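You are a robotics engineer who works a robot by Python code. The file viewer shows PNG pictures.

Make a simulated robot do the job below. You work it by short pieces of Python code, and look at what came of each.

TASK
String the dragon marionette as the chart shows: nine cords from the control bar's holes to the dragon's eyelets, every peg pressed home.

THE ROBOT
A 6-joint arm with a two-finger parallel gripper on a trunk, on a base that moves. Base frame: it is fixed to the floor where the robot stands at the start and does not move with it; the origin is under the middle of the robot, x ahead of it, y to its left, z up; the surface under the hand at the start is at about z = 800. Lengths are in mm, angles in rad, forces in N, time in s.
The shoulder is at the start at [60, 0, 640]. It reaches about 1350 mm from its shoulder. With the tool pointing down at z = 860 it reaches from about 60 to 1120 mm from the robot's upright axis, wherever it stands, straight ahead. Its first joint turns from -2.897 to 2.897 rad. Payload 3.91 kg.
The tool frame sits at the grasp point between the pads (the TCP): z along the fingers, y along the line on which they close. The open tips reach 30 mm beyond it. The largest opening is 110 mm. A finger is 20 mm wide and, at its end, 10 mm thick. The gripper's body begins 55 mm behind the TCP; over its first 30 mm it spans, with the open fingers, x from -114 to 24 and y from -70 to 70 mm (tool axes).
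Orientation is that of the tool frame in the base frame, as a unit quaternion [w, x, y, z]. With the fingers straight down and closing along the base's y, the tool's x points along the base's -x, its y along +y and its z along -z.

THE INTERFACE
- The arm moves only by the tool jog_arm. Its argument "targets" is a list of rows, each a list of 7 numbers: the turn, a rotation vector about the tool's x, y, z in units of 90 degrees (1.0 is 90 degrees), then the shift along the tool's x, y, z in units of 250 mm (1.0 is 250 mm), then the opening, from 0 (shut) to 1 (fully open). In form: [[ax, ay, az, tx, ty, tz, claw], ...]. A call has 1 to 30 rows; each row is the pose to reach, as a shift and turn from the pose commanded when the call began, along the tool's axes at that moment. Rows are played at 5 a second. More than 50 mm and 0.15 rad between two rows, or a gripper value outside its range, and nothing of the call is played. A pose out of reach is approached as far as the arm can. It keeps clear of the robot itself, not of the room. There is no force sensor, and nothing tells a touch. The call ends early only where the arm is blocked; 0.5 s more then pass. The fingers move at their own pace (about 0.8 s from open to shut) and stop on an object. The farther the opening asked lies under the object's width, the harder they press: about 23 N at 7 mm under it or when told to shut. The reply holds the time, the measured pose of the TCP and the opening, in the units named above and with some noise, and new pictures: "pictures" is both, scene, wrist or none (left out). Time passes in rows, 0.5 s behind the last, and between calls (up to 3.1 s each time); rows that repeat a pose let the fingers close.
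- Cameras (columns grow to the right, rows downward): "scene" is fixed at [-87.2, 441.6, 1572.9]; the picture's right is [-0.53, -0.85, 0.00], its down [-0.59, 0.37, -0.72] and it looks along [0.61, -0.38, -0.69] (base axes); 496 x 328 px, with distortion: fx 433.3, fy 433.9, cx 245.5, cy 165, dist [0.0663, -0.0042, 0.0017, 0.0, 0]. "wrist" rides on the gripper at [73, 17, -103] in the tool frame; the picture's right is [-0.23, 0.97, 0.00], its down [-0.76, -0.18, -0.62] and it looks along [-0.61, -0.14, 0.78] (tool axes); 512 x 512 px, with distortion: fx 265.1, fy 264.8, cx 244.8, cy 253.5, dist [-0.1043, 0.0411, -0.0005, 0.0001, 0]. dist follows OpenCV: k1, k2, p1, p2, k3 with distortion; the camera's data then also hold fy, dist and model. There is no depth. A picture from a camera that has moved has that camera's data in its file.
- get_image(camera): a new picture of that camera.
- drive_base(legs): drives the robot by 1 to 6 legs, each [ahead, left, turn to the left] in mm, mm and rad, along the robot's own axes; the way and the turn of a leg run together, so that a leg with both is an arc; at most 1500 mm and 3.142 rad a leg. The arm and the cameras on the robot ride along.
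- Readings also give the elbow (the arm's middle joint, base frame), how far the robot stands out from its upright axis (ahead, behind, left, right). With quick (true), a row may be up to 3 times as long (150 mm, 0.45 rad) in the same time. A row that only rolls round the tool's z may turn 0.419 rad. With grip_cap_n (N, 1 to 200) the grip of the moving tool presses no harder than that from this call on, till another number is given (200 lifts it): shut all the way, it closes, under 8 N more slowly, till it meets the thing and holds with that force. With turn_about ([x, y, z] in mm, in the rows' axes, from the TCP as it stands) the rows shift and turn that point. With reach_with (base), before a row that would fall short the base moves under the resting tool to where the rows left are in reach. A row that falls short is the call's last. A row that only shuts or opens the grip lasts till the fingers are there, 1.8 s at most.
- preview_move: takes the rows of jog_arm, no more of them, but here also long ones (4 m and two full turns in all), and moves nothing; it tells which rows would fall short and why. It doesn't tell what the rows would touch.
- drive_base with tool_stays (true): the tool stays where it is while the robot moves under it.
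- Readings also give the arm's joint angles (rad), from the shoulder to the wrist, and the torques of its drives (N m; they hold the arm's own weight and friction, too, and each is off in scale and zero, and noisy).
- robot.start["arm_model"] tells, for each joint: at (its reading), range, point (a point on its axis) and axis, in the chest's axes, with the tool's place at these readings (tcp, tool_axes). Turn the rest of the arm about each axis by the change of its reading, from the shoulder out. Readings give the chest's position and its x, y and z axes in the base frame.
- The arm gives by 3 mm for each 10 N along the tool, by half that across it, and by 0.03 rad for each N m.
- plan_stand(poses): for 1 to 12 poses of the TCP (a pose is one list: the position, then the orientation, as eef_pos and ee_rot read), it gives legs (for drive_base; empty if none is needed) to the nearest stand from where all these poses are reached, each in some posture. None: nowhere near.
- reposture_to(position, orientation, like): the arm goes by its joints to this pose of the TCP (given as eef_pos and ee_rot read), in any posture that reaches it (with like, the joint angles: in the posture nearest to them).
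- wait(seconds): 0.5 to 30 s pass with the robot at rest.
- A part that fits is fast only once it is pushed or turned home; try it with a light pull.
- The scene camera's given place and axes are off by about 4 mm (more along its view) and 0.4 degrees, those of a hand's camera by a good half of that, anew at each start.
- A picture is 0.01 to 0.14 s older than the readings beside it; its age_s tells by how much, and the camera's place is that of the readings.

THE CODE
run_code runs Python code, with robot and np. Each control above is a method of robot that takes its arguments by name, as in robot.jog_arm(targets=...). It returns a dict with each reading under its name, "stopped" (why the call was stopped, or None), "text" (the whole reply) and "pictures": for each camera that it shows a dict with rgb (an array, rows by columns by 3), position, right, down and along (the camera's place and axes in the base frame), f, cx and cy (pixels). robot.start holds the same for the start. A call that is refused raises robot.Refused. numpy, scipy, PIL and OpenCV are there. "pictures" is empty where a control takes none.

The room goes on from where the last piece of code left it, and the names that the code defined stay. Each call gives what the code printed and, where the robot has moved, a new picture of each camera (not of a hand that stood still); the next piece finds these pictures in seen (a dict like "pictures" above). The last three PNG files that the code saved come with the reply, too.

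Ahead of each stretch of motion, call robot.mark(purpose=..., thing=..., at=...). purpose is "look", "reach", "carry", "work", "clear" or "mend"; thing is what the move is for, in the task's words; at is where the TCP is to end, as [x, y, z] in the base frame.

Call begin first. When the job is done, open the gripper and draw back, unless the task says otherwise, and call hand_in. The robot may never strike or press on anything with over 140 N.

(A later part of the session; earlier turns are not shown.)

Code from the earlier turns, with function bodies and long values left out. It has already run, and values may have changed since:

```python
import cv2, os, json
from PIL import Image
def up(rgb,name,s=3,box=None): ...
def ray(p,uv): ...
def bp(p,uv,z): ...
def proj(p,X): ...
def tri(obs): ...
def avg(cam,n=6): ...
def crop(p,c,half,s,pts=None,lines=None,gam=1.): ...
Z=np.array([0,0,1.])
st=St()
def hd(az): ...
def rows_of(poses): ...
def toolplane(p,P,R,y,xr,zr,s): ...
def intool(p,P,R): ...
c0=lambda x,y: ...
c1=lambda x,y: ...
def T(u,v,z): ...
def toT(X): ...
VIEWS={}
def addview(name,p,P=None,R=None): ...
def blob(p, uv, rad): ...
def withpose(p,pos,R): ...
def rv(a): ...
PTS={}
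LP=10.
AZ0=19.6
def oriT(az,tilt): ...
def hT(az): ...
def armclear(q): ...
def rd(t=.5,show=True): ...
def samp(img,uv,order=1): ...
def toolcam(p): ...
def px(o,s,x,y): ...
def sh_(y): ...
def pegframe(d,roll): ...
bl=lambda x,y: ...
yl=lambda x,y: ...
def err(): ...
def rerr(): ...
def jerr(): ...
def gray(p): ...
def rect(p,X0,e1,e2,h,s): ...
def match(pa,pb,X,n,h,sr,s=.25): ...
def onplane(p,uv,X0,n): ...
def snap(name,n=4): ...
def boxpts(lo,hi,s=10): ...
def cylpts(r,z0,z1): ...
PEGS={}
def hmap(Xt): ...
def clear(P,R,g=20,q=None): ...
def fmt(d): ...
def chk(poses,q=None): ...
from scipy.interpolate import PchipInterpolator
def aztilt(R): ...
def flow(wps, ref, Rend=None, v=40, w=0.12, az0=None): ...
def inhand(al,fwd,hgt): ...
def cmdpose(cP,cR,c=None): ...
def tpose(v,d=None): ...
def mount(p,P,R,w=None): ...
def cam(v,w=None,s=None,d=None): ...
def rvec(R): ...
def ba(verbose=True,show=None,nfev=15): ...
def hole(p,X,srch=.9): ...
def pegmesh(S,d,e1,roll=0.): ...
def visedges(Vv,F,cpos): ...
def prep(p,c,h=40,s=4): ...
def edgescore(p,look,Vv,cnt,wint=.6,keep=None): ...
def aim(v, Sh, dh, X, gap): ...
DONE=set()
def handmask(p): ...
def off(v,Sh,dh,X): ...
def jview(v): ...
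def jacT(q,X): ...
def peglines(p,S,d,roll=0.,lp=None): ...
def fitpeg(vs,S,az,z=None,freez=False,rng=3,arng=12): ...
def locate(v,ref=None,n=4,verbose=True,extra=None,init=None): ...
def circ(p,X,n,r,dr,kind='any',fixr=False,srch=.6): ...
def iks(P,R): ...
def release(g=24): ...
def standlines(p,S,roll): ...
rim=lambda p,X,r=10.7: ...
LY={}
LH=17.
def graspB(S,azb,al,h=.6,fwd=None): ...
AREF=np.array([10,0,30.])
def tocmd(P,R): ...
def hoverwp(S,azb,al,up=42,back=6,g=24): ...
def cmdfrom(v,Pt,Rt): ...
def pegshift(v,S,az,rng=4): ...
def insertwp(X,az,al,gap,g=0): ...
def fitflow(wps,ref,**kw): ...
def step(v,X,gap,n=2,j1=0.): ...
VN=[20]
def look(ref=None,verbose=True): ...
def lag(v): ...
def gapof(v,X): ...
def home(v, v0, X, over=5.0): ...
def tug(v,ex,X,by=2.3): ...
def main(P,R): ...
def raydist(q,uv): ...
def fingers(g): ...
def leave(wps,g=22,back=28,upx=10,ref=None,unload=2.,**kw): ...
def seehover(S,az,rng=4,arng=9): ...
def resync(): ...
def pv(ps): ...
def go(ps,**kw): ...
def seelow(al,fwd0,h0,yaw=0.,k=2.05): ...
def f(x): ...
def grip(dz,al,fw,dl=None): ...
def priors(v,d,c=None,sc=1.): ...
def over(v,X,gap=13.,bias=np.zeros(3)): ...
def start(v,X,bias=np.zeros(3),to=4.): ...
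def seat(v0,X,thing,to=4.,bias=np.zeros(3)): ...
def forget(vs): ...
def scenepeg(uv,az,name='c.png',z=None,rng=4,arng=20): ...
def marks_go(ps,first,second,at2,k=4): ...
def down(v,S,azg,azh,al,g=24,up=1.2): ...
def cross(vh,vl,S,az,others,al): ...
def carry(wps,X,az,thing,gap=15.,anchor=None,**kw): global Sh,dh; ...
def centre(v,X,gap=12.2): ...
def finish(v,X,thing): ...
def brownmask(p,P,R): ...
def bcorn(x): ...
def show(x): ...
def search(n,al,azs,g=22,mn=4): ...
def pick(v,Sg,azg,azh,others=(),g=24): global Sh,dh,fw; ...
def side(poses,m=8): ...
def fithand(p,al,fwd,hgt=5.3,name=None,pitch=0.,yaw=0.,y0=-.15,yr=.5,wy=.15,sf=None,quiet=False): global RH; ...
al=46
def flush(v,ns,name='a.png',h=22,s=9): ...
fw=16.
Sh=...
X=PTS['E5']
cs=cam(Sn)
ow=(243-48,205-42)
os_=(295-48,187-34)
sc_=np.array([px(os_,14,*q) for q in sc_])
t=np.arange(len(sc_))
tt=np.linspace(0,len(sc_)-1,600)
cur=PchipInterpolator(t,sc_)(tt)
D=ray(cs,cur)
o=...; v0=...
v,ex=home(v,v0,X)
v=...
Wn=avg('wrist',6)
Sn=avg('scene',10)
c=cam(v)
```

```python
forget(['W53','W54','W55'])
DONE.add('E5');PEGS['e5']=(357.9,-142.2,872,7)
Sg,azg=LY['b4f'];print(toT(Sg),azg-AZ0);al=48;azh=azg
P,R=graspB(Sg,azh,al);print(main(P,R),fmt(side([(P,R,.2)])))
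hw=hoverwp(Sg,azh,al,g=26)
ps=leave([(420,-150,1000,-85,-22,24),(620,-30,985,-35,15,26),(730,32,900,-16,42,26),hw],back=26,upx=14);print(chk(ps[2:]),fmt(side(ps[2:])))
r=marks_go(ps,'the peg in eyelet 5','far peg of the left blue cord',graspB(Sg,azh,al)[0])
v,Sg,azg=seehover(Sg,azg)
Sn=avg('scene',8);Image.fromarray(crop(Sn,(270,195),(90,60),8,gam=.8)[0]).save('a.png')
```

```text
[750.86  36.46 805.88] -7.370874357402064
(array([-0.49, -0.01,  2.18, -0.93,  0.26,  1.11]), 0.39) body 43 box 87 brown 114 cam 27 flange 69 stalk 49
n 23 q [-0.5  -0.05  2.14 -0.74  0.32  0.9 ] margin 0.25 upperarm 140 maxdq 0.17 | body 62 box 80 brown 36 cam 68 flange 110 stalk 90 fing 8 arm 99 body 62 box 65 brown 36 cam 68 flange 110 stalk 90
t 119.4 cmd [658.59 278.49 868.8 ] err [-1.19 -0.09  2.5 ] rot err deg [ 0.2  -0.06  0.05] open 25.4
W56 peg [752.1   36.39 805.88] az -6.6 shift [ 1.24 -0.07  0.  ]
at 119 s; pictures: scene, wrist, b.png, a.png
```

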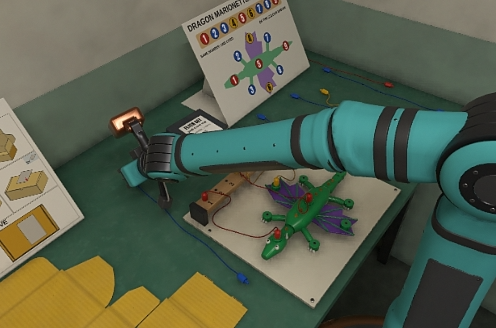

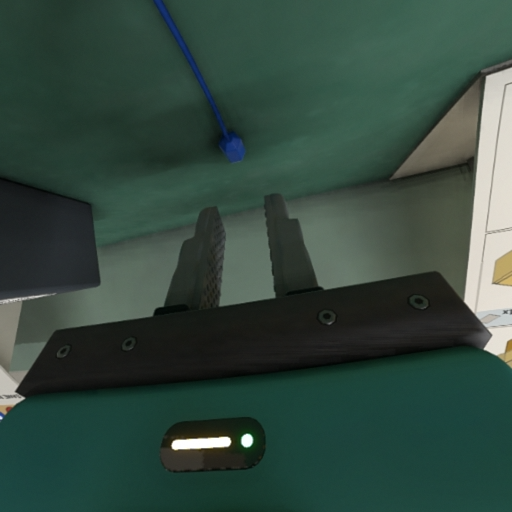

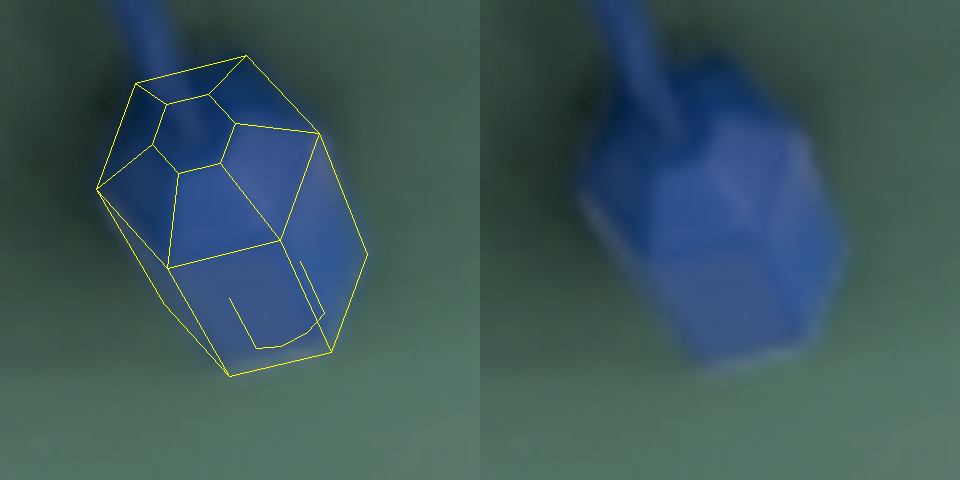

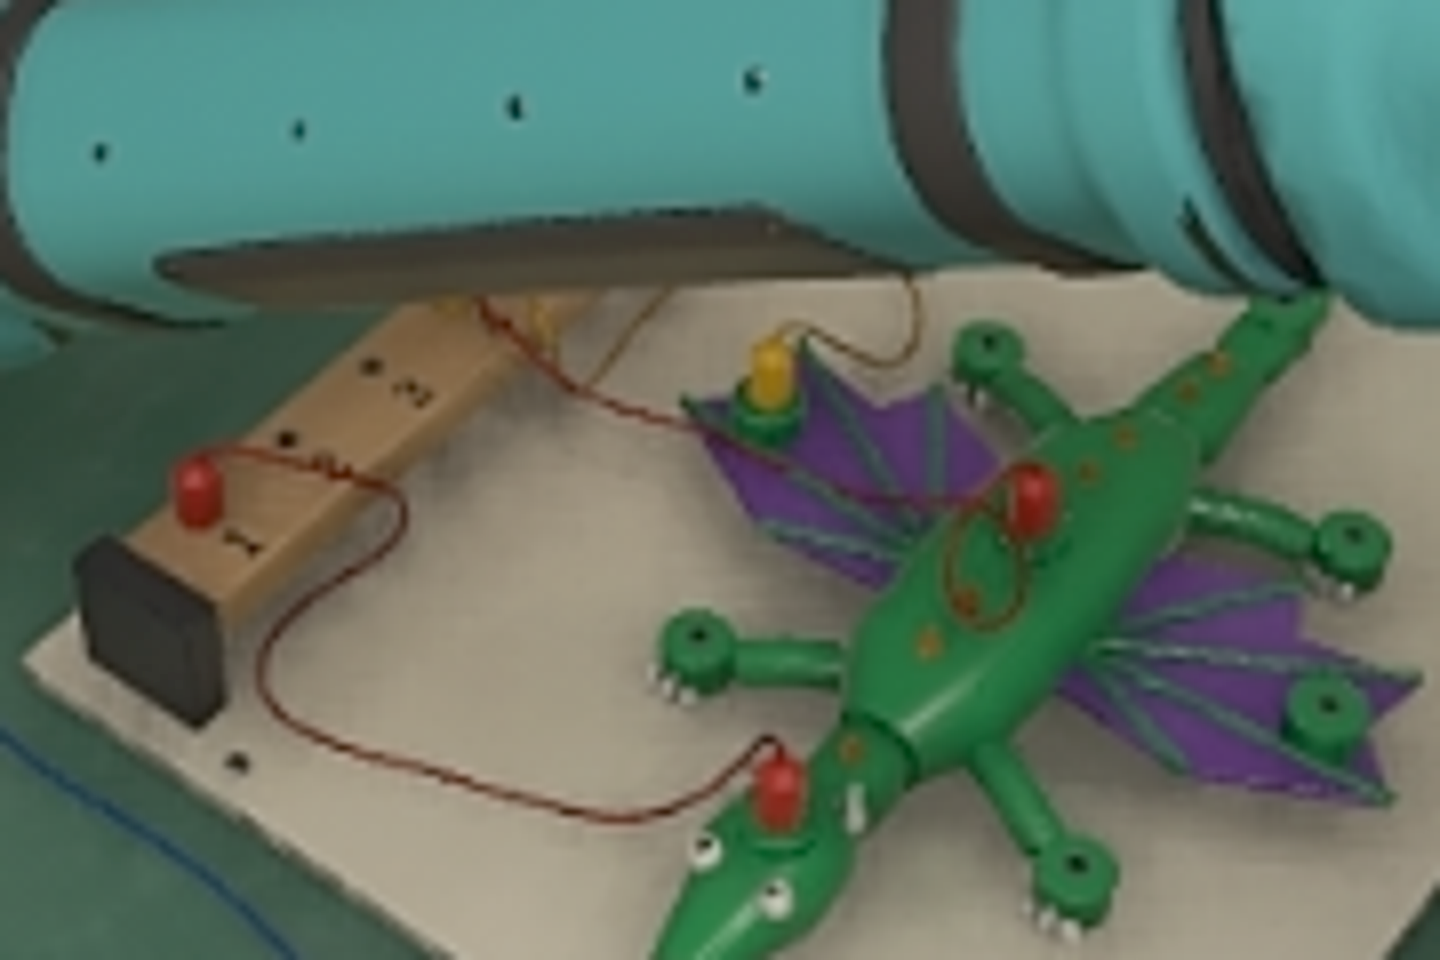

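```python
print(pick(v,Sg,azg,azg))
```

```text
n 4 q [-0.49 -0.01  2.18 -0.91  0.25  1.07] margin 0.39 upperarm 132 maxdq 0.06 | body 42 box 86 brown 113 cam 26 flange 68 stalk 48 fing -1 arm 57
t 120.8 cmd [666.52 279.34 827.  ] err [0.28 0.66 2.2 ] rot err deg [ 0.31 -0.15 -0.04] open 25.4
in hand: height 4.52 y -0.24 fwd 15.8 roll 0 size 6.83; score 5.11
hand higher than planned by -0.56; fwd est 14.8; mid y -0.24
t 121.5 cmd [666.52 279.34 826.59] err [0.58 0.56 2.11] rot err deg [ 0.3   0.   -0.05] open 12.8
in hand: height 5.20 y 0.10 fwd 15.3 roll -1 size 6.74; score 4.86
True
at 122 s; pictures: scene, wrist, c.png, b.png
```

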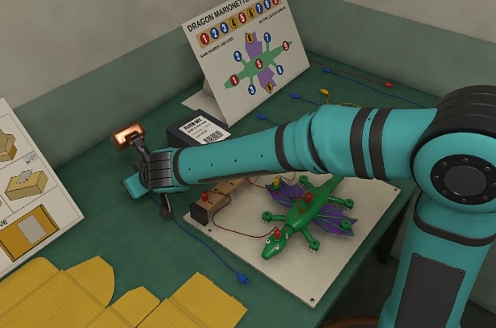

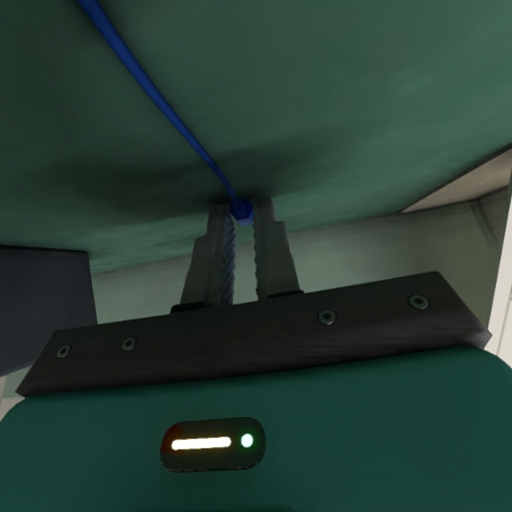

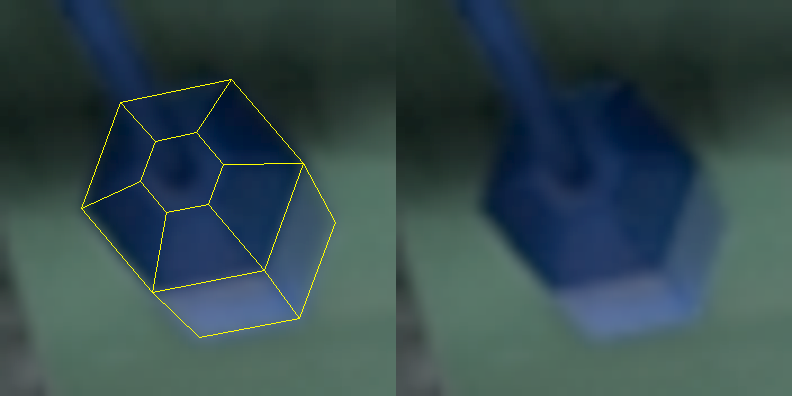

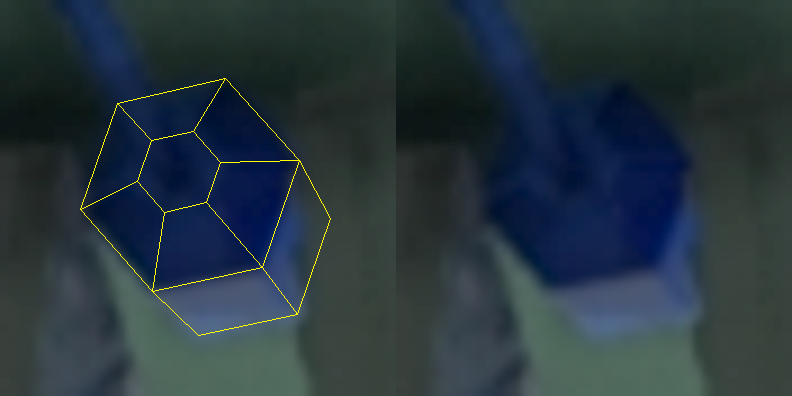

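```python
X=PTS['H2']
for a_ in(20,28,35):
    R=oriT(a_,al-90);P=tocmd(X+Z*15-R@Sh,R)[0];print(a_,main(P,R),pv([(st.P+Z*100,st.R,0),(P,R,0)])[:90],fmt(side([(P-Z*15,R,.2)])))
ps=fitflow([(750,37,850,-7,42,0),(742,43,1030,-5,28,0),(733,50,1135,0,15,0)],Sh)
Pe,Re,_=ps[-1];top_=T(728,52,1180)
ps=ps[:-1]+[(Pe+(top_-Re@Sh-Pe)*k,Re,0.) for k in(.12,.33,.52,.7,.85,.95,1)]
print(chk(ps),[round(np.linalg.norm(a[0]-b[0])) for a,b in zip(ps,ps[1:])])
robot.mark(purpose='carry',thing='blue cord, drawn up to turn its other peg',at=ps[-1][0].tolist())
r=go(ps)
```

```text
20 (array([-0.39,  0.12,  1.86, -0.21,  1.86, -0.28]), 0.15) every row is in reach body 72 box 90 brown 30 cam 131 flange 129 stalk 203
28 (array([-0.43,  0.11,  1.88, -0.28,  1.83, -0.38]), 0.17) every row is in reach body 66 box 90 brown 30 cam 131 flange 129 stalk 202
35 (array([-0.45,  0.1 ,  1.9 , -0.34,  1.8 , -0.46]), 0.2) every row is in reach body 59 box 90 brown 30 cam 131 flange 129 stalk 202
n 17 q [-0.46  0.08  1.23 -0.03  1.57  0.11] margin 0.42 upperarm 117 maxdq 0.24 | body 58 box 101 brown 127 cam 45 flange 87 stalk 67 fing 14 arm 77 [30, 36, 36, 36, 36, 36, 36, 36, 30, 21, 10, 9, 8, 7, 5, 2]
t 125.3 cmd [ 655.43  288.48 1215.54] err [ 1.67 -0.48  1.26] rot err deg [ 0.27 -0.23 -0.18] open 12.8
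at 125 s; pictures: scene, wrist
```

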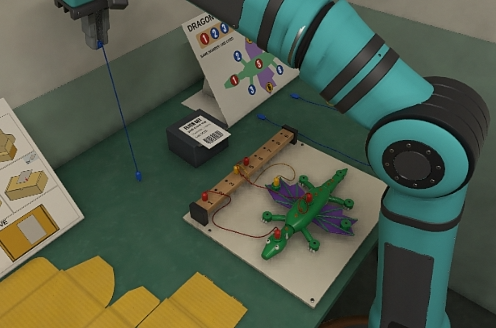

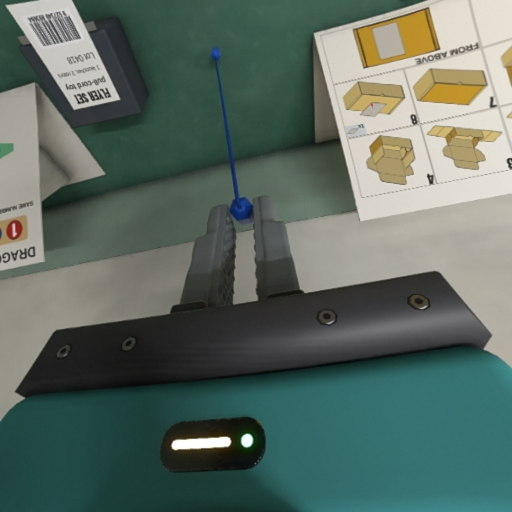

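```python
v=look(verbose=False);Sn=avg('scene',3);cs=cam(Sn);c=cam(v)
def centroid(p,uv,col,h=9):
    im,o=crop(p,uv,(h,h),1);f=im.astype(float);R_,G_,B_=f[...,0],f[...,1],f[...,2]
    w={'b':B_-G_-12,'r':R_-G_-25,'y':R_-B_-45}[col].clip(0,None);w=cv2.erode(w,np.ones((3,3)))
    ys,xs=np.mgrid[:2*h,:2*h];return np.array([(w*xs).sum()/w.sum()+o[0],(w*ys).sum()/w.sum()+o[1]])
Xn,e=tri([(cs,centroid(Sn,(138,176),'b')),(c,centroid(c,(216,54),'b'))]);print(toT(Xn),e)
Sh,dh,im=fithand(VIEWS[v],al,fw)
P,R=tpose(v);print('cord between rears about',np.linalg.norm(P+R@(Sh-dh*20.5)-Xn)-10)
X=PTS['H2'];az=26
wps=[(705,58,1150,2,10,0),(640,80,1060,8,0,0),(598,30,975,18,-20,0),(560,-32,905,25,-38,0)]
ps=fitflow(wps+[insertwp(X,az,al,15)],Sh);print(chk(ps),pv(ps))
```

```text
[726.8   34.7  826.33] [array([-0.3,  0. ]), array([-0.4, -0.2])]
in hand: height 5.32 y 0.10 fwd 15.3 roll -2 size 6.72; score 5.73
cord between rears about 356.69268565214145
n 13 q [-0.42  0.11  1.88 -0.26  1.84 -0.36] margin 0.13 upperarm 110 maxdq 0.08 | body 87 box 105 brown 45 cam 146 flange 144 stalk 218 fing 15 arm 180 every row is in reach
at 127 s; pictures: scene, wrist
```

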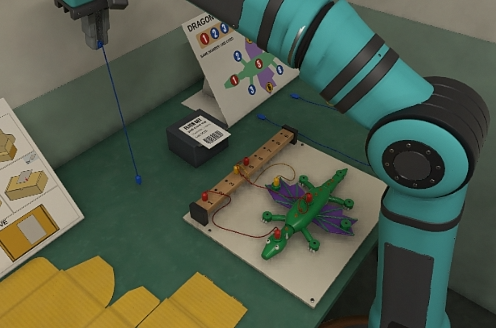

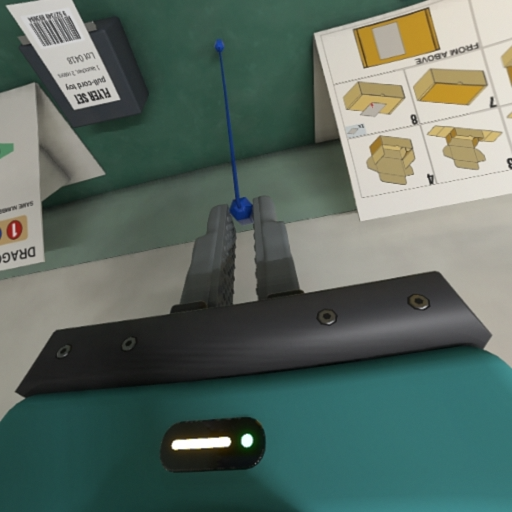

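```python
wps=[(650,66,1148,2,10,0),(545,88,1108,8,-2,0),(585,25,985,18,-20,0),(558,-34,905,25,-38,0)]
v=carry(wps,X,az,'blue peg to hole 2')
Sn=avg('scene',4);up(Sn['rgb'],'c.png',5,(90,110,330,260))
```

```text
n 15 q [-0.42  0.11  1.88 -0.26  1.84 -0.36] margin 0.13 upperarm 110 maxdq 0.07 | body 87 box 105 brown 45 cam 146 flange 144 stalk 218 fing 15 arm 180
t 130.8 cmd [540.81 160.03 892.05] err [2.99 1.17 2.05] rot err deg [ 0.1  -0.13  0.13] open 12.8
W60 E2 E7 H3 H6 H7 rms 0.04 true-cmd [2.72 1.02 1.2 ] [ 0.12 -0.22  0.13]
in hand: height 5.29 y 0.03 fwd 15.3 roll 1 size 6.73; score 5.73
tip-hole: along hand 2.77, across -1.39; shoulder gap 16.11; lean 0.22 deg
at 131 s; pictures: scene, wrist, b.png, a.png, c.png
```

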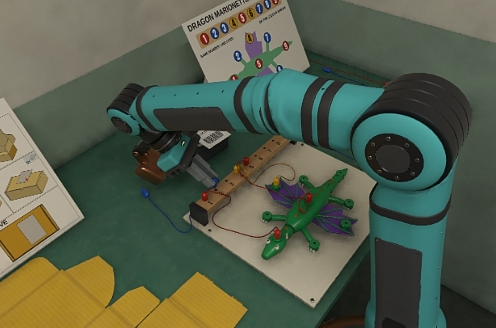

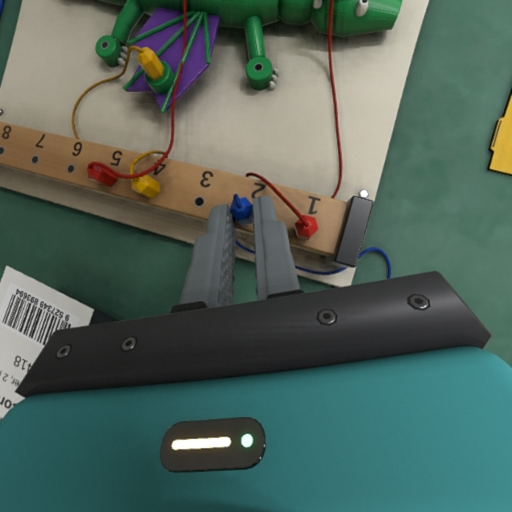

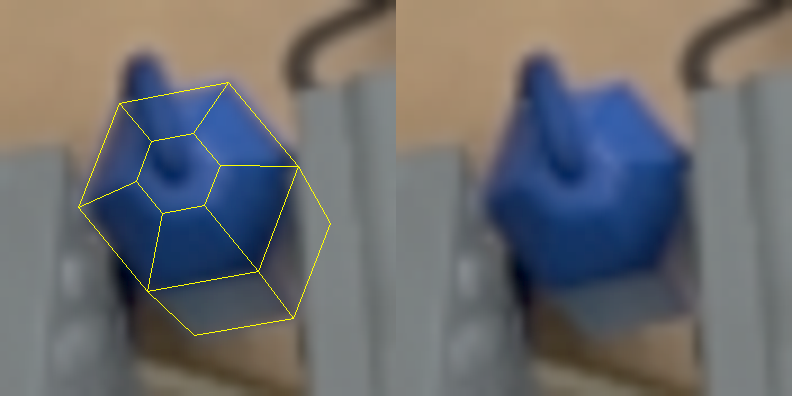

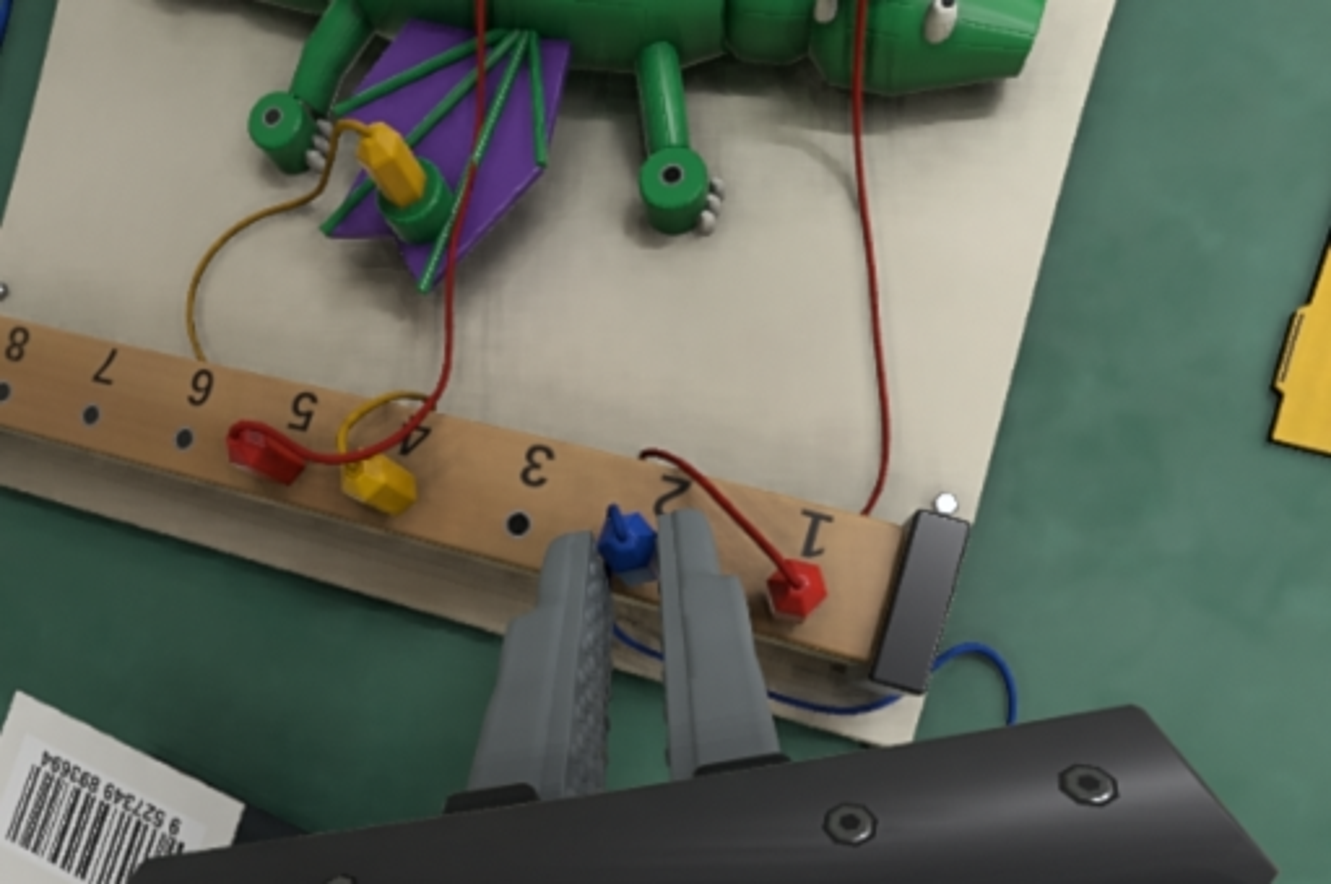

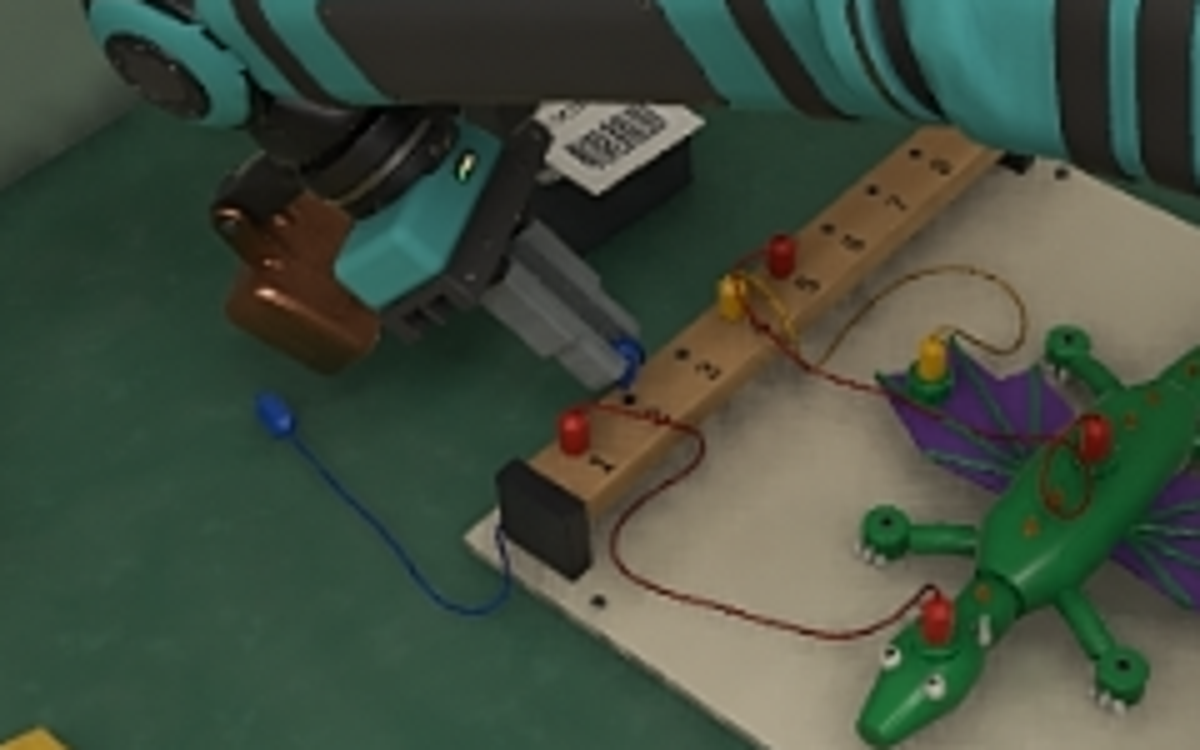

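```python
v0,o=centre(v,X)
def cordview(v,X,name='a.png'):
    Wn=avg('wrist',8);Sn=avg('scene',8);c=cam(v);cs=cam(Sn)
    Image.fromarray(np.hstack([crop(Wn,(243,213),(40,40),10,pts=[proj(c,X+7*hd(a)) for a in range(0,360,30)],gam=.55)[0],crop(Sn,proj(cs,X+Z*10),(20,20),20,pts=[proj(cs,X)],gam=.65)[0]])).save(name)
cordview(v0,X)
```

```text
step [-2.93 -1.01 -3.91] dq [-0.43 -2.72 10.86  0.84 -7.76  2.56]
t 131.6 cmd [537.88 159.03 888.14] err [1.02 1.97 2.26] rot err deg [ 0.21 -0.25 -0.03] open 12.8
W61 E2 H3 H6 H7 rms 0.04 true-cmd [2.38 1.03 1.19] [ 0.18 -0.29  0.14]
tip-hole: along hand -0.16, across 0.24; shoulder gap 12.15; lean 0.31 deg
at 132 s; pictures: scene, wrist, a.png
```

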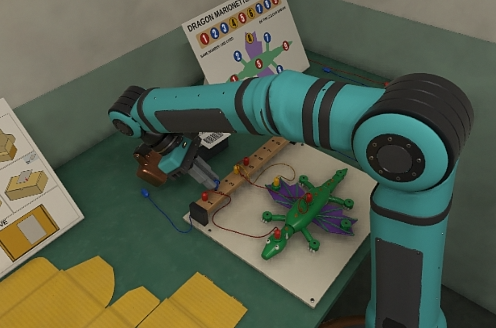

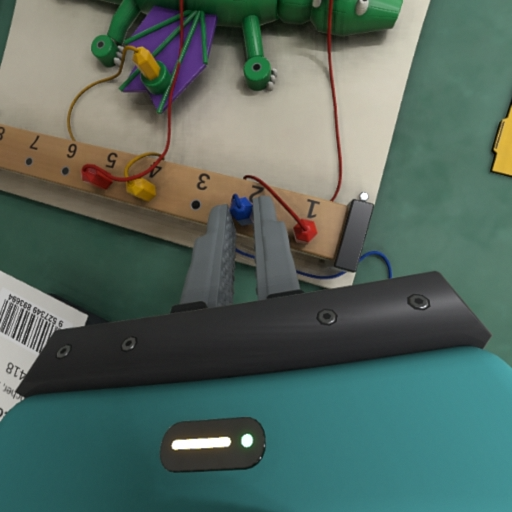

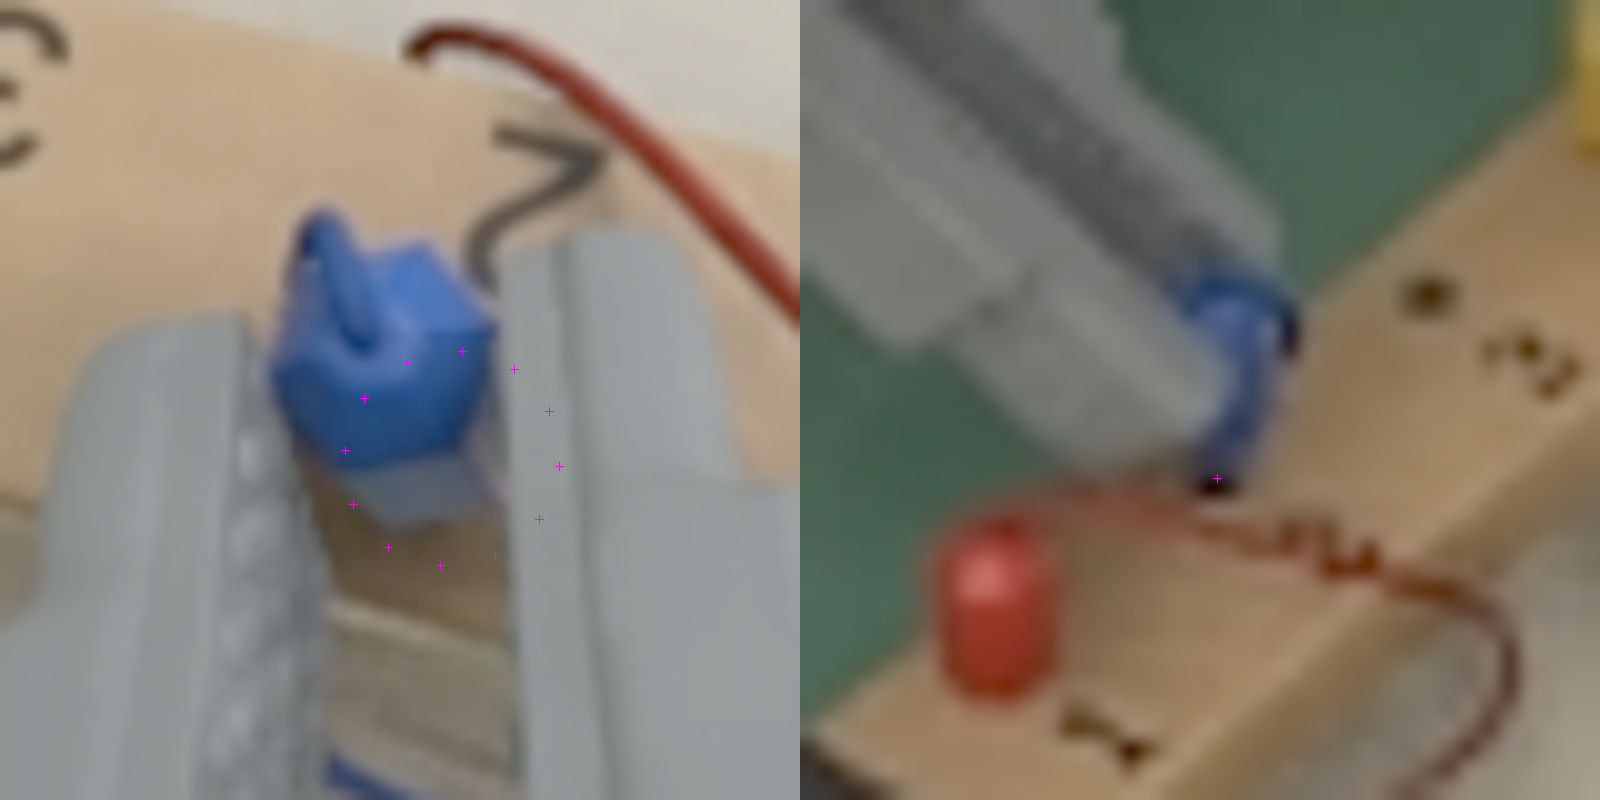

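```python
n1=VN[0];v,ok=seat(v0,X,'press the blue peg into hole 2');forget(['W%d'%i for i in range(n1,VN[0])]);print(ok)
cordview(v,X)
Sg,azg=scenepeg((145,193),-12)
```

```text
step [ 0.29 -0.05 -8.15] dq [  0.26   5.2    9.47   0.79 -14.25   3.64]
t 132.8 cmd [538.17 158.97 879.98] err [2.13 0.83 4.32] rot err deg [-0.1  -0.06  0.1 ] open 12.8
W62 E2 E7 H3 H6 H7 rms 0.03 true-cmd [2.03 0.73 2.65] [-0.11 -0.09  0.11]
tip-hole: along hand -0.71, across 0.02; shoulder gap 5.59; lean 0.08 deg
extra lag 1.59 [-1.77, -24.41, -0.92, -13.69, 0.15, 0.0, -0.21]
in hand: height 5.11 y -0.18 fwd 15.3 roll -2 size 6.81; score 5.28
t 133.8 cmd [538.17 158.97 870.99] err [1.63 2.93 6.51] rot err deg [-0.36  0.46 -0.04] open 12.8
W63 E2 E7 H3 H6 H7 rms 0.04 true-cmd [2.9  1.58 5.49] [-0.35  0.33 -0.02]
tip-hole: along hand 0.17, across 0.15; shoulder gap -0.38; lean 0.51 deg
pressed: extra lag 4.62 [-0.08, -20.66, -0.98, -11.42, 0.24, -1.88, -0.21]
in hand: height 5.04 y -0.10 fwd 15.3 roll 4 size 6.88; score 5.29
t 134.4 cmd [538.17 158.97 878.21] err [ 1.33  2.43 -0.31] rot err deg [ 0.47 -0.02 -0.16] open 12.6
W64 E2 E7 H3 H6 H7 rms 0.03 true-cmd [ 2.61  1.08 -1.37] [ 0.42 -0.17 -0.03]
pull: hand rose 0.01 of 2.6 [1.59, -31.51, -0.97, -18.86, -1.5, 2.65, -0.31]
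True
peg [707.03  40.17 805.9 ] -20.98182567436151
at 134 s; pictures: scene, wrist, b.png, a.png, c.png
```

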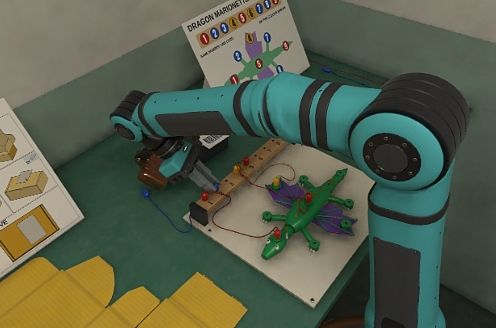

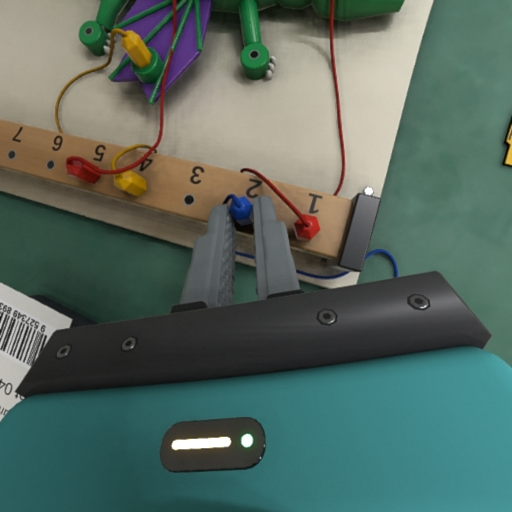

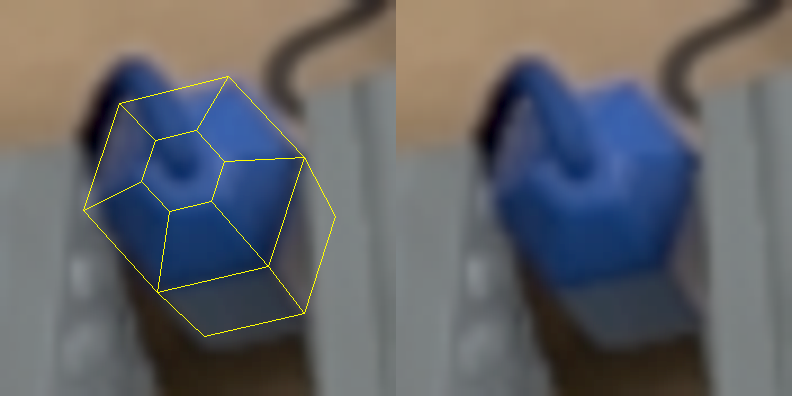

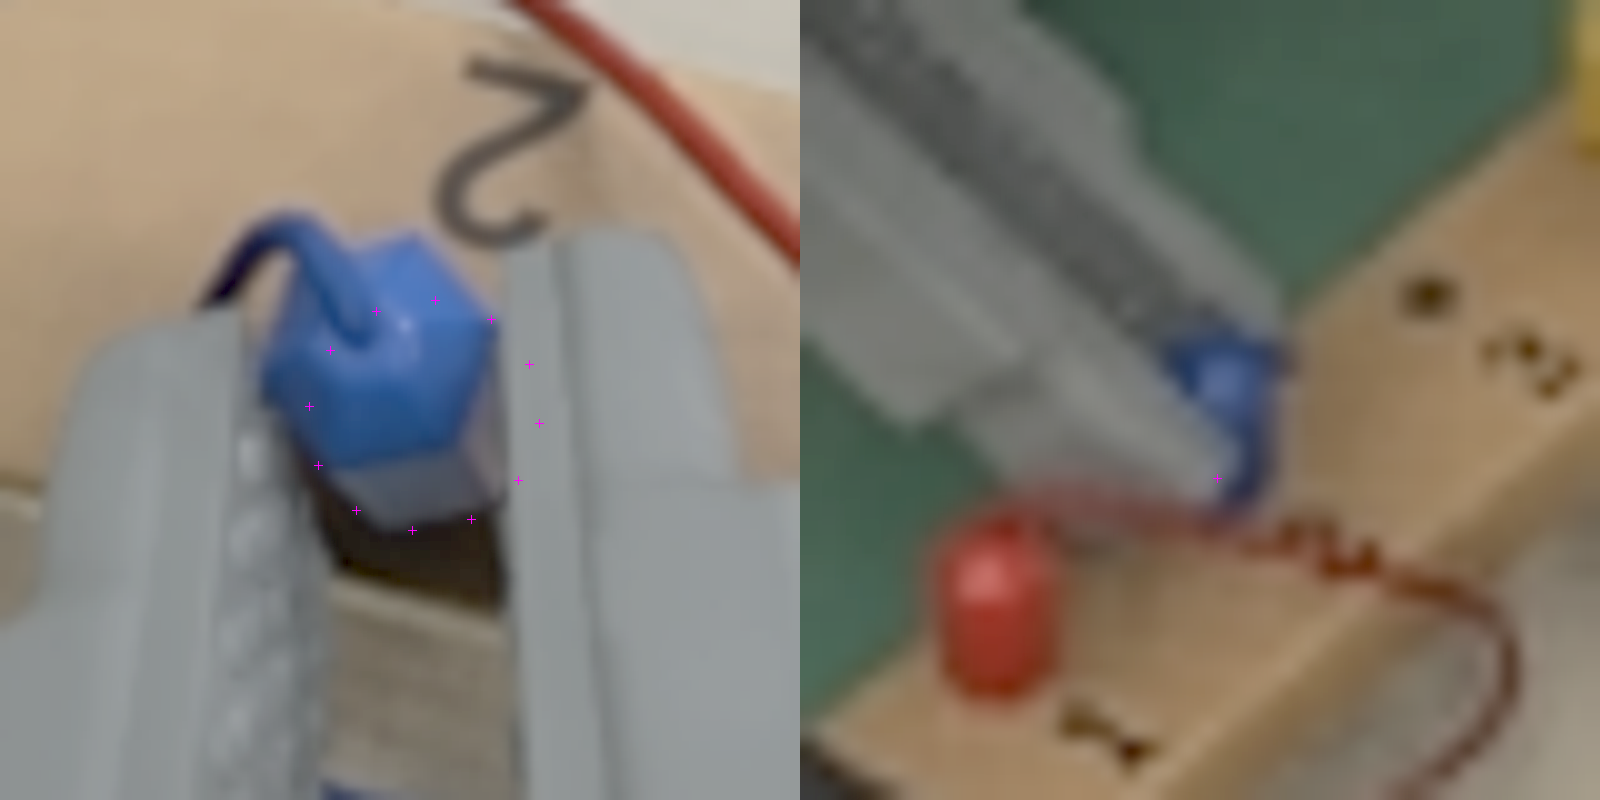

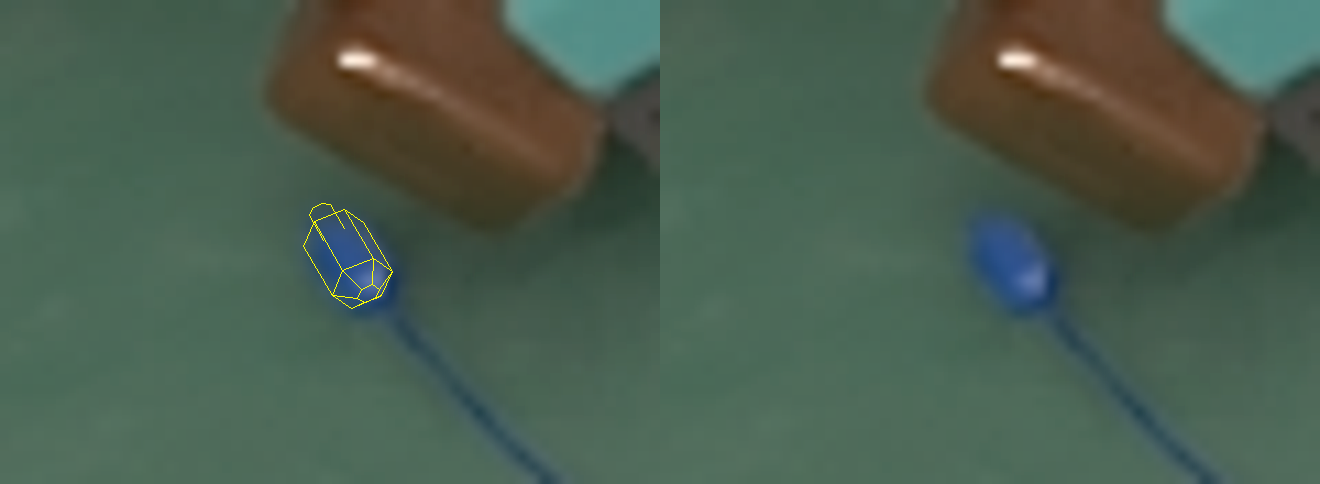

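```python
import inspect
print(toT(st.P),aztilt(st.R),st.g,st.q,al,fw,Sh,dh,AREF,LP,LH)
print({k:toT(np.array(v)) for k,v in PTS.items()});print(DONE,PEGS);print({k:(toT(v[0]),v[1]-AZ0) for k,v in LY.items()})
```

```text
[560.31 -30.77 878.21] (np.float64(26.0), np.float64(-42.0)) 0.0 [-0.42  0.11  0.    1.9  -0.25  1.81 -0.35] 48 15.307488936653552 [-4.18  0.03 37.83] [-0.67  0.    0.74] [10.  0. 30.] 10.0 17.0
{'C1': array([ 753.15, -363.49,  893.65]), 'C2': array([ 780.16, -411.56,  939.59]), 'C3': array([ 726.35, -410.91,  848.16]), 'C4': array([ 791.67, -483.41,  960.98]), 'C5': array([ 752.4 , -477.92,  893.82]), 'C6': array([ 711.48, -480.58,  826.61]), 'C7': array([ 779.  , -552.95,  939.06]), 'C8': array([ 725.99, -552.82,  847.9 ]), 'C9': array([ 751.63, -617.34,  893.94]), 'E2': array([420.1 , -72.64, 821.47]), 'E4': array([ 449.85, -146.84,  838.87]), 'E5': array([ 357.89, -142.16,  851.38]), 'E7': array([ 419.36, -220.38,  821.63]), 'E9': array([ 356.84, -288.57,  824.7 ]), 'H1': array([543.28,  -3.39, 847.41]), 'H2': array([543.09, -40.34, 847.41]), 'H3': array([542.89, -77.29, 847.42]), 'H4': array([ 542.7 , -114.24,  847.42]), 'H5': array([ 542.5 , -151.18,  847.42]), 'H6': array([ 542.31, -188.12,  847.42]), 'H7': array([ 542.12, -225.06,  847.41]), 'H8': array([ 541.92, -261.99,  847.4 ]), 'H9': array([ 541.73, -298.92,  847.39]), 'E8': array([ 295.55, -219.74,  821.33]), 'E3': array([296.38, -71.99, 821.33]), 'E1': array([358.6 , -22.59, 842.5 ]), 'E6': array([ 265.87, -145.85,  839.2 ])}
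{'H1', 'E1', 'E4', 'H5', 'H4', 'E5'} {'p4': (449.5, -146.6, 860, 8), 'h4': (543, -114.3, 868, 7), 'e1': (358.6, -22.6, 864, 7), 'h1': (543.3, -3.4, 868, 7), 'h5': (542.5, -151.2, 868, 7), 'e5': (357.9, -142.2, 872, 7)}
{'y1n': (array([ 257.68, -421.24,  805.9 ]), np.float64(-168.51925192638296)), 'b1n': (array([ 272.25, -385.28,  805.9 ]), np.float64(183.02434974877528)), 'y2n': (array([ 291.59, -536.53,  805.9 ]), np.float64(167.70853024088143)), 'b2n': (array([ 279.86, -567.58,  805.9 ]), np.float64(182.6457832122271)), 'r2l': (array([612.55, 163.56, 805.92]), np.float64(85.90895788085464)), 'r1n': (array([486.14, 120.34, 805.9 ]), np.float64(179.52789929969512)), 'b4n': (array([361.84,  81.98, 805.81]), np.float64(171.4977384216326)), 'b4f': (array([750.86,  36.46, 805.88]), np.float64(-7.370874357402064)), 'r1f': (array([876.41, 110.62, 805.9 ]), np.float64(-1.1753884710091107)), 'r3n': (array([ 434.97, -747.24,  805.9 ]), np.float64(-180.233314487496)), 'r2r': (array([597.55,  -5.23, 805.9 ]), np.float64(-83.34395757881515))}
at 134 s; pictures: none, as the robot has not moved
```

```python
s=avg('scene',8);print(type(s), s.keys() if isinstance(s,dict) else '')
up(s['rgb'] if isinstance(s,dict) else s,'a.png',3)
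w=robot.get_image(camera='wrist');print(w.keys())
up(w['pictures']['wrist']['rgb'],'b.png',2)
```

```text
<class 'dict'> dict_keys(['position', 'right', 'down', 'along', 'f', 'cx', 'cy', 'fy', 'dist', 'model', 'age_s', 'rgb'])
dict_keys(['stopped', 'text', 'taken', 'pictures'])
at 134 s; pictures: a.png, b.png
```

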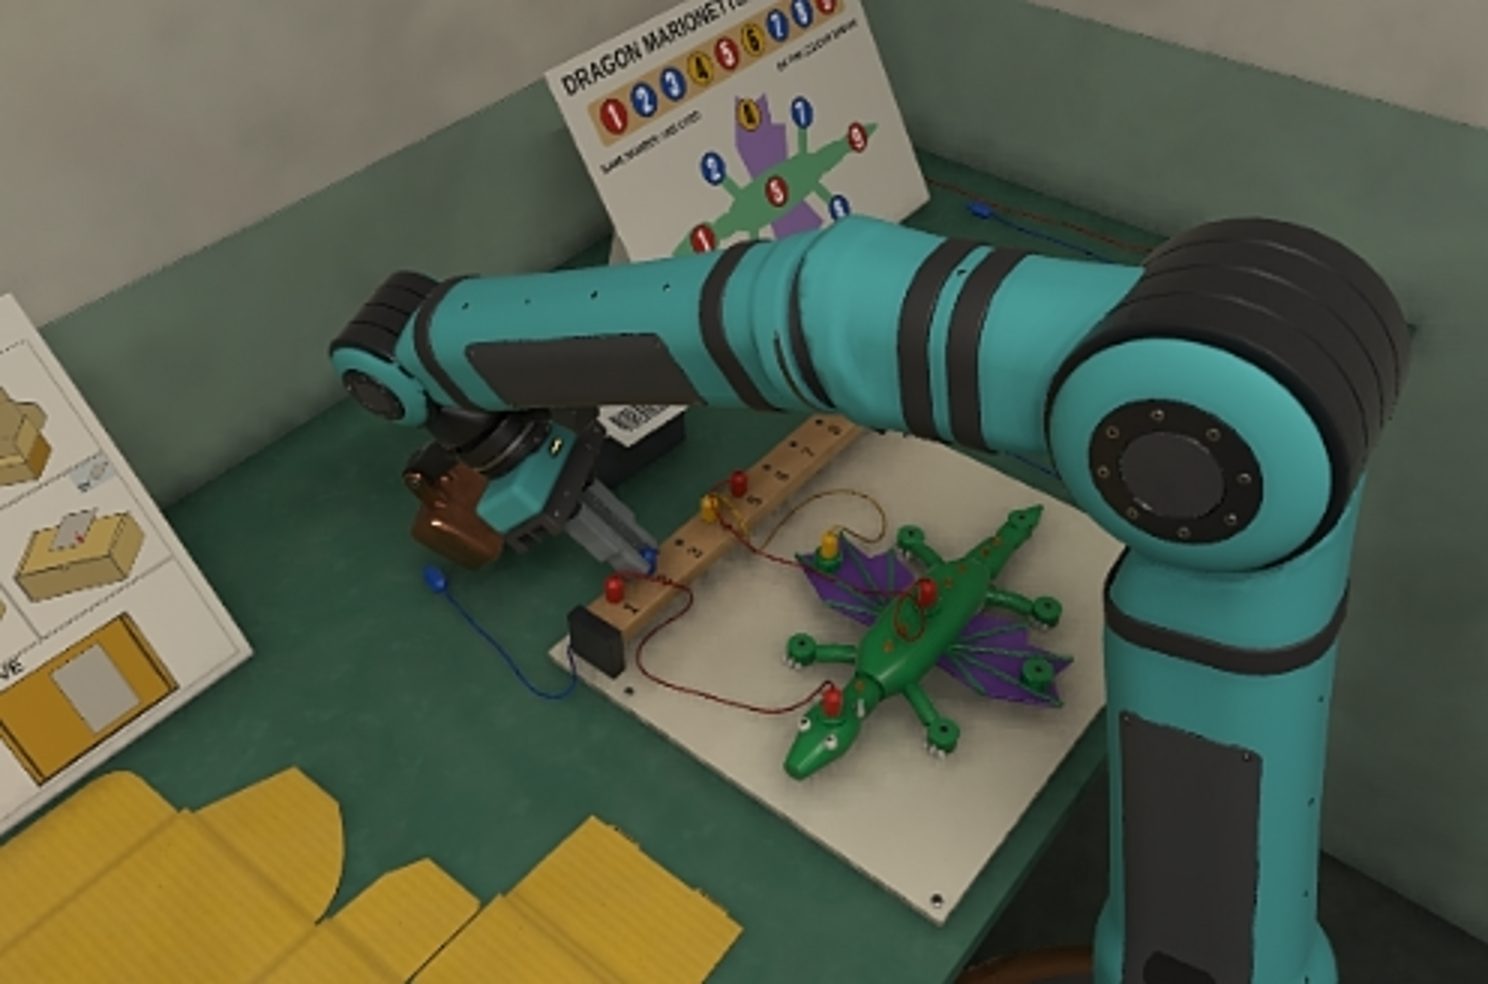

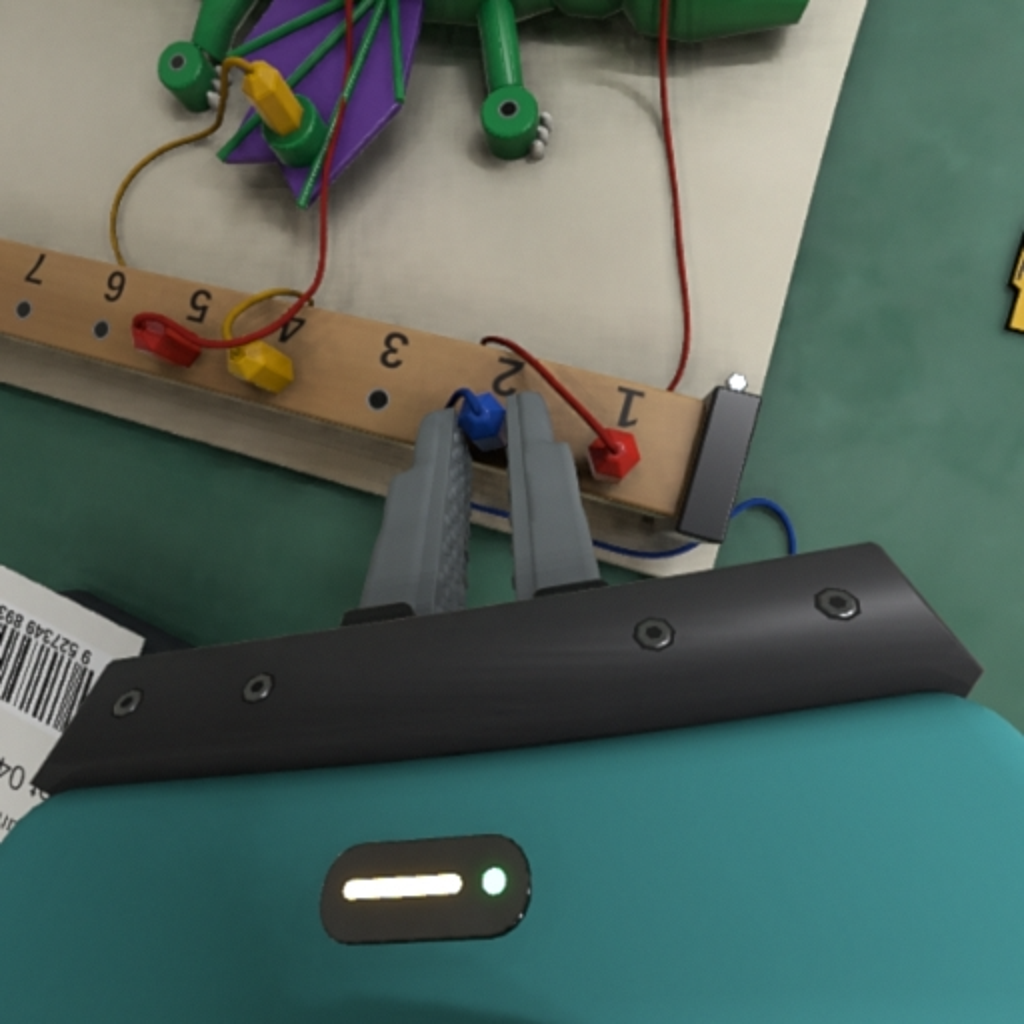

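```python
DONE.add('H2'); PEGS['h2']=(543,-40.3,868,7)
print(toT(Sg),azg-AZ0)
for al_ in (50,53,55):
  for a in (-21,-15):
    P,R=graspB(Sg,a+AZ0,al_);print(al_,a,main(P,R),fmt(clear(P,R,24)),fmt(side([(P,R,24/110)])))
for a in (50,52,53,55): search('E2',a,range(-180,180,5))
al=53;azh=-17+AZ0
hw=hoverwp(Sg,azh,al,g=26);print(hw)
ps=leave([(600,-5,925,15,-15,24),(660,40,900,-5,30,26),hw],back=26,upx=14);print(chk(ps[2:]),pv(ps))
```

```text
[707.03  40.17 805.9 ] -20.98182567436151
50 -21 (array([-0.6 , -0.05,  2.23, -1.21,  0.5 ,  1.6 ]), 0.33) body 40 box 85 brown 114 cam 22 flange 65 stalk 44 fing 0 body 26 box 85 brown 114 cam 22 flange 65 stalk 44
50 -15 (array([-0.57, -0.07,  2.25, -1.2 ,  0.39,  1.51]), 0.32) body 40 box 85 brown 114 cam 22 flange 65 stalk 44 fing 0 body 26 box 85 brown 114 cam 22 flange 39 stalk 44
53 -21 (array([-0.61, -0.05,  2.25, -1.35,  0.51,  1.74]), 0.31) body 37 box 83 brown 115 cam 14 flange 58 stalk 36 fing 0 body 20 box 83 brown 115 cam 14 flange 58 stalk 36
53 -15 (array([-0.58, -0.07,  2.27, -1.39,  0.4 ,  1.68]), 0.29) body 37 box 83 brown 115 cam 14 flange 58 stalk 36 fing 0 body 20 box 83 brown 115 cam 14 flange 33 stalk 36
55 -21 (array([-0.62, -0.05,  2.27, -1.44,  0.52,  1.83]), 0.3) body 34 box 81 brown 114 cam 8 flange 53 stalk 30 fing 0 body 15 box 81 brown 114 cam 8 flange 53 stalk 30
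55 -15 (array([-0.58, -0.07,  2.29, -1.5 ,  0.4 ,  1.8 ]), 0.28) body 34 box 81 brown 114 cam 8 flange 53 stalk 30 fing 0 body 15 box 81 brown 114 cam 8 flange 29 stalk 30
E2 50 75(7) 80(9) 85(9) 90(9) 95(9)
E2 52 70(7) 75(11) 80(14) 85(14) 90(14) 95(14) 160(4)
E2 53 70(9) 75(13) 80(16) 85(16) 90(16) 95(16) 160(6)
E2 55 70(13) 75(17) 80(20) 85(20) 90(20) 95(20) 160(10)
(np.float64(687.5466326652881), np.float64(46.285348254721306), np.float64(841.2734020096243), -17.0, 53, 26)
n 18 q [-0.59 -0.11  2.23 -1.2   0.46  1.52] margin 0.12 upperarm 107 maxdq 0.36 | body 60 box 104 brown 43 cam 55 flange 99 stalk 76 fing 4 arm 129 every row is in reach
at 134 s; pictures: scene, wrist
```

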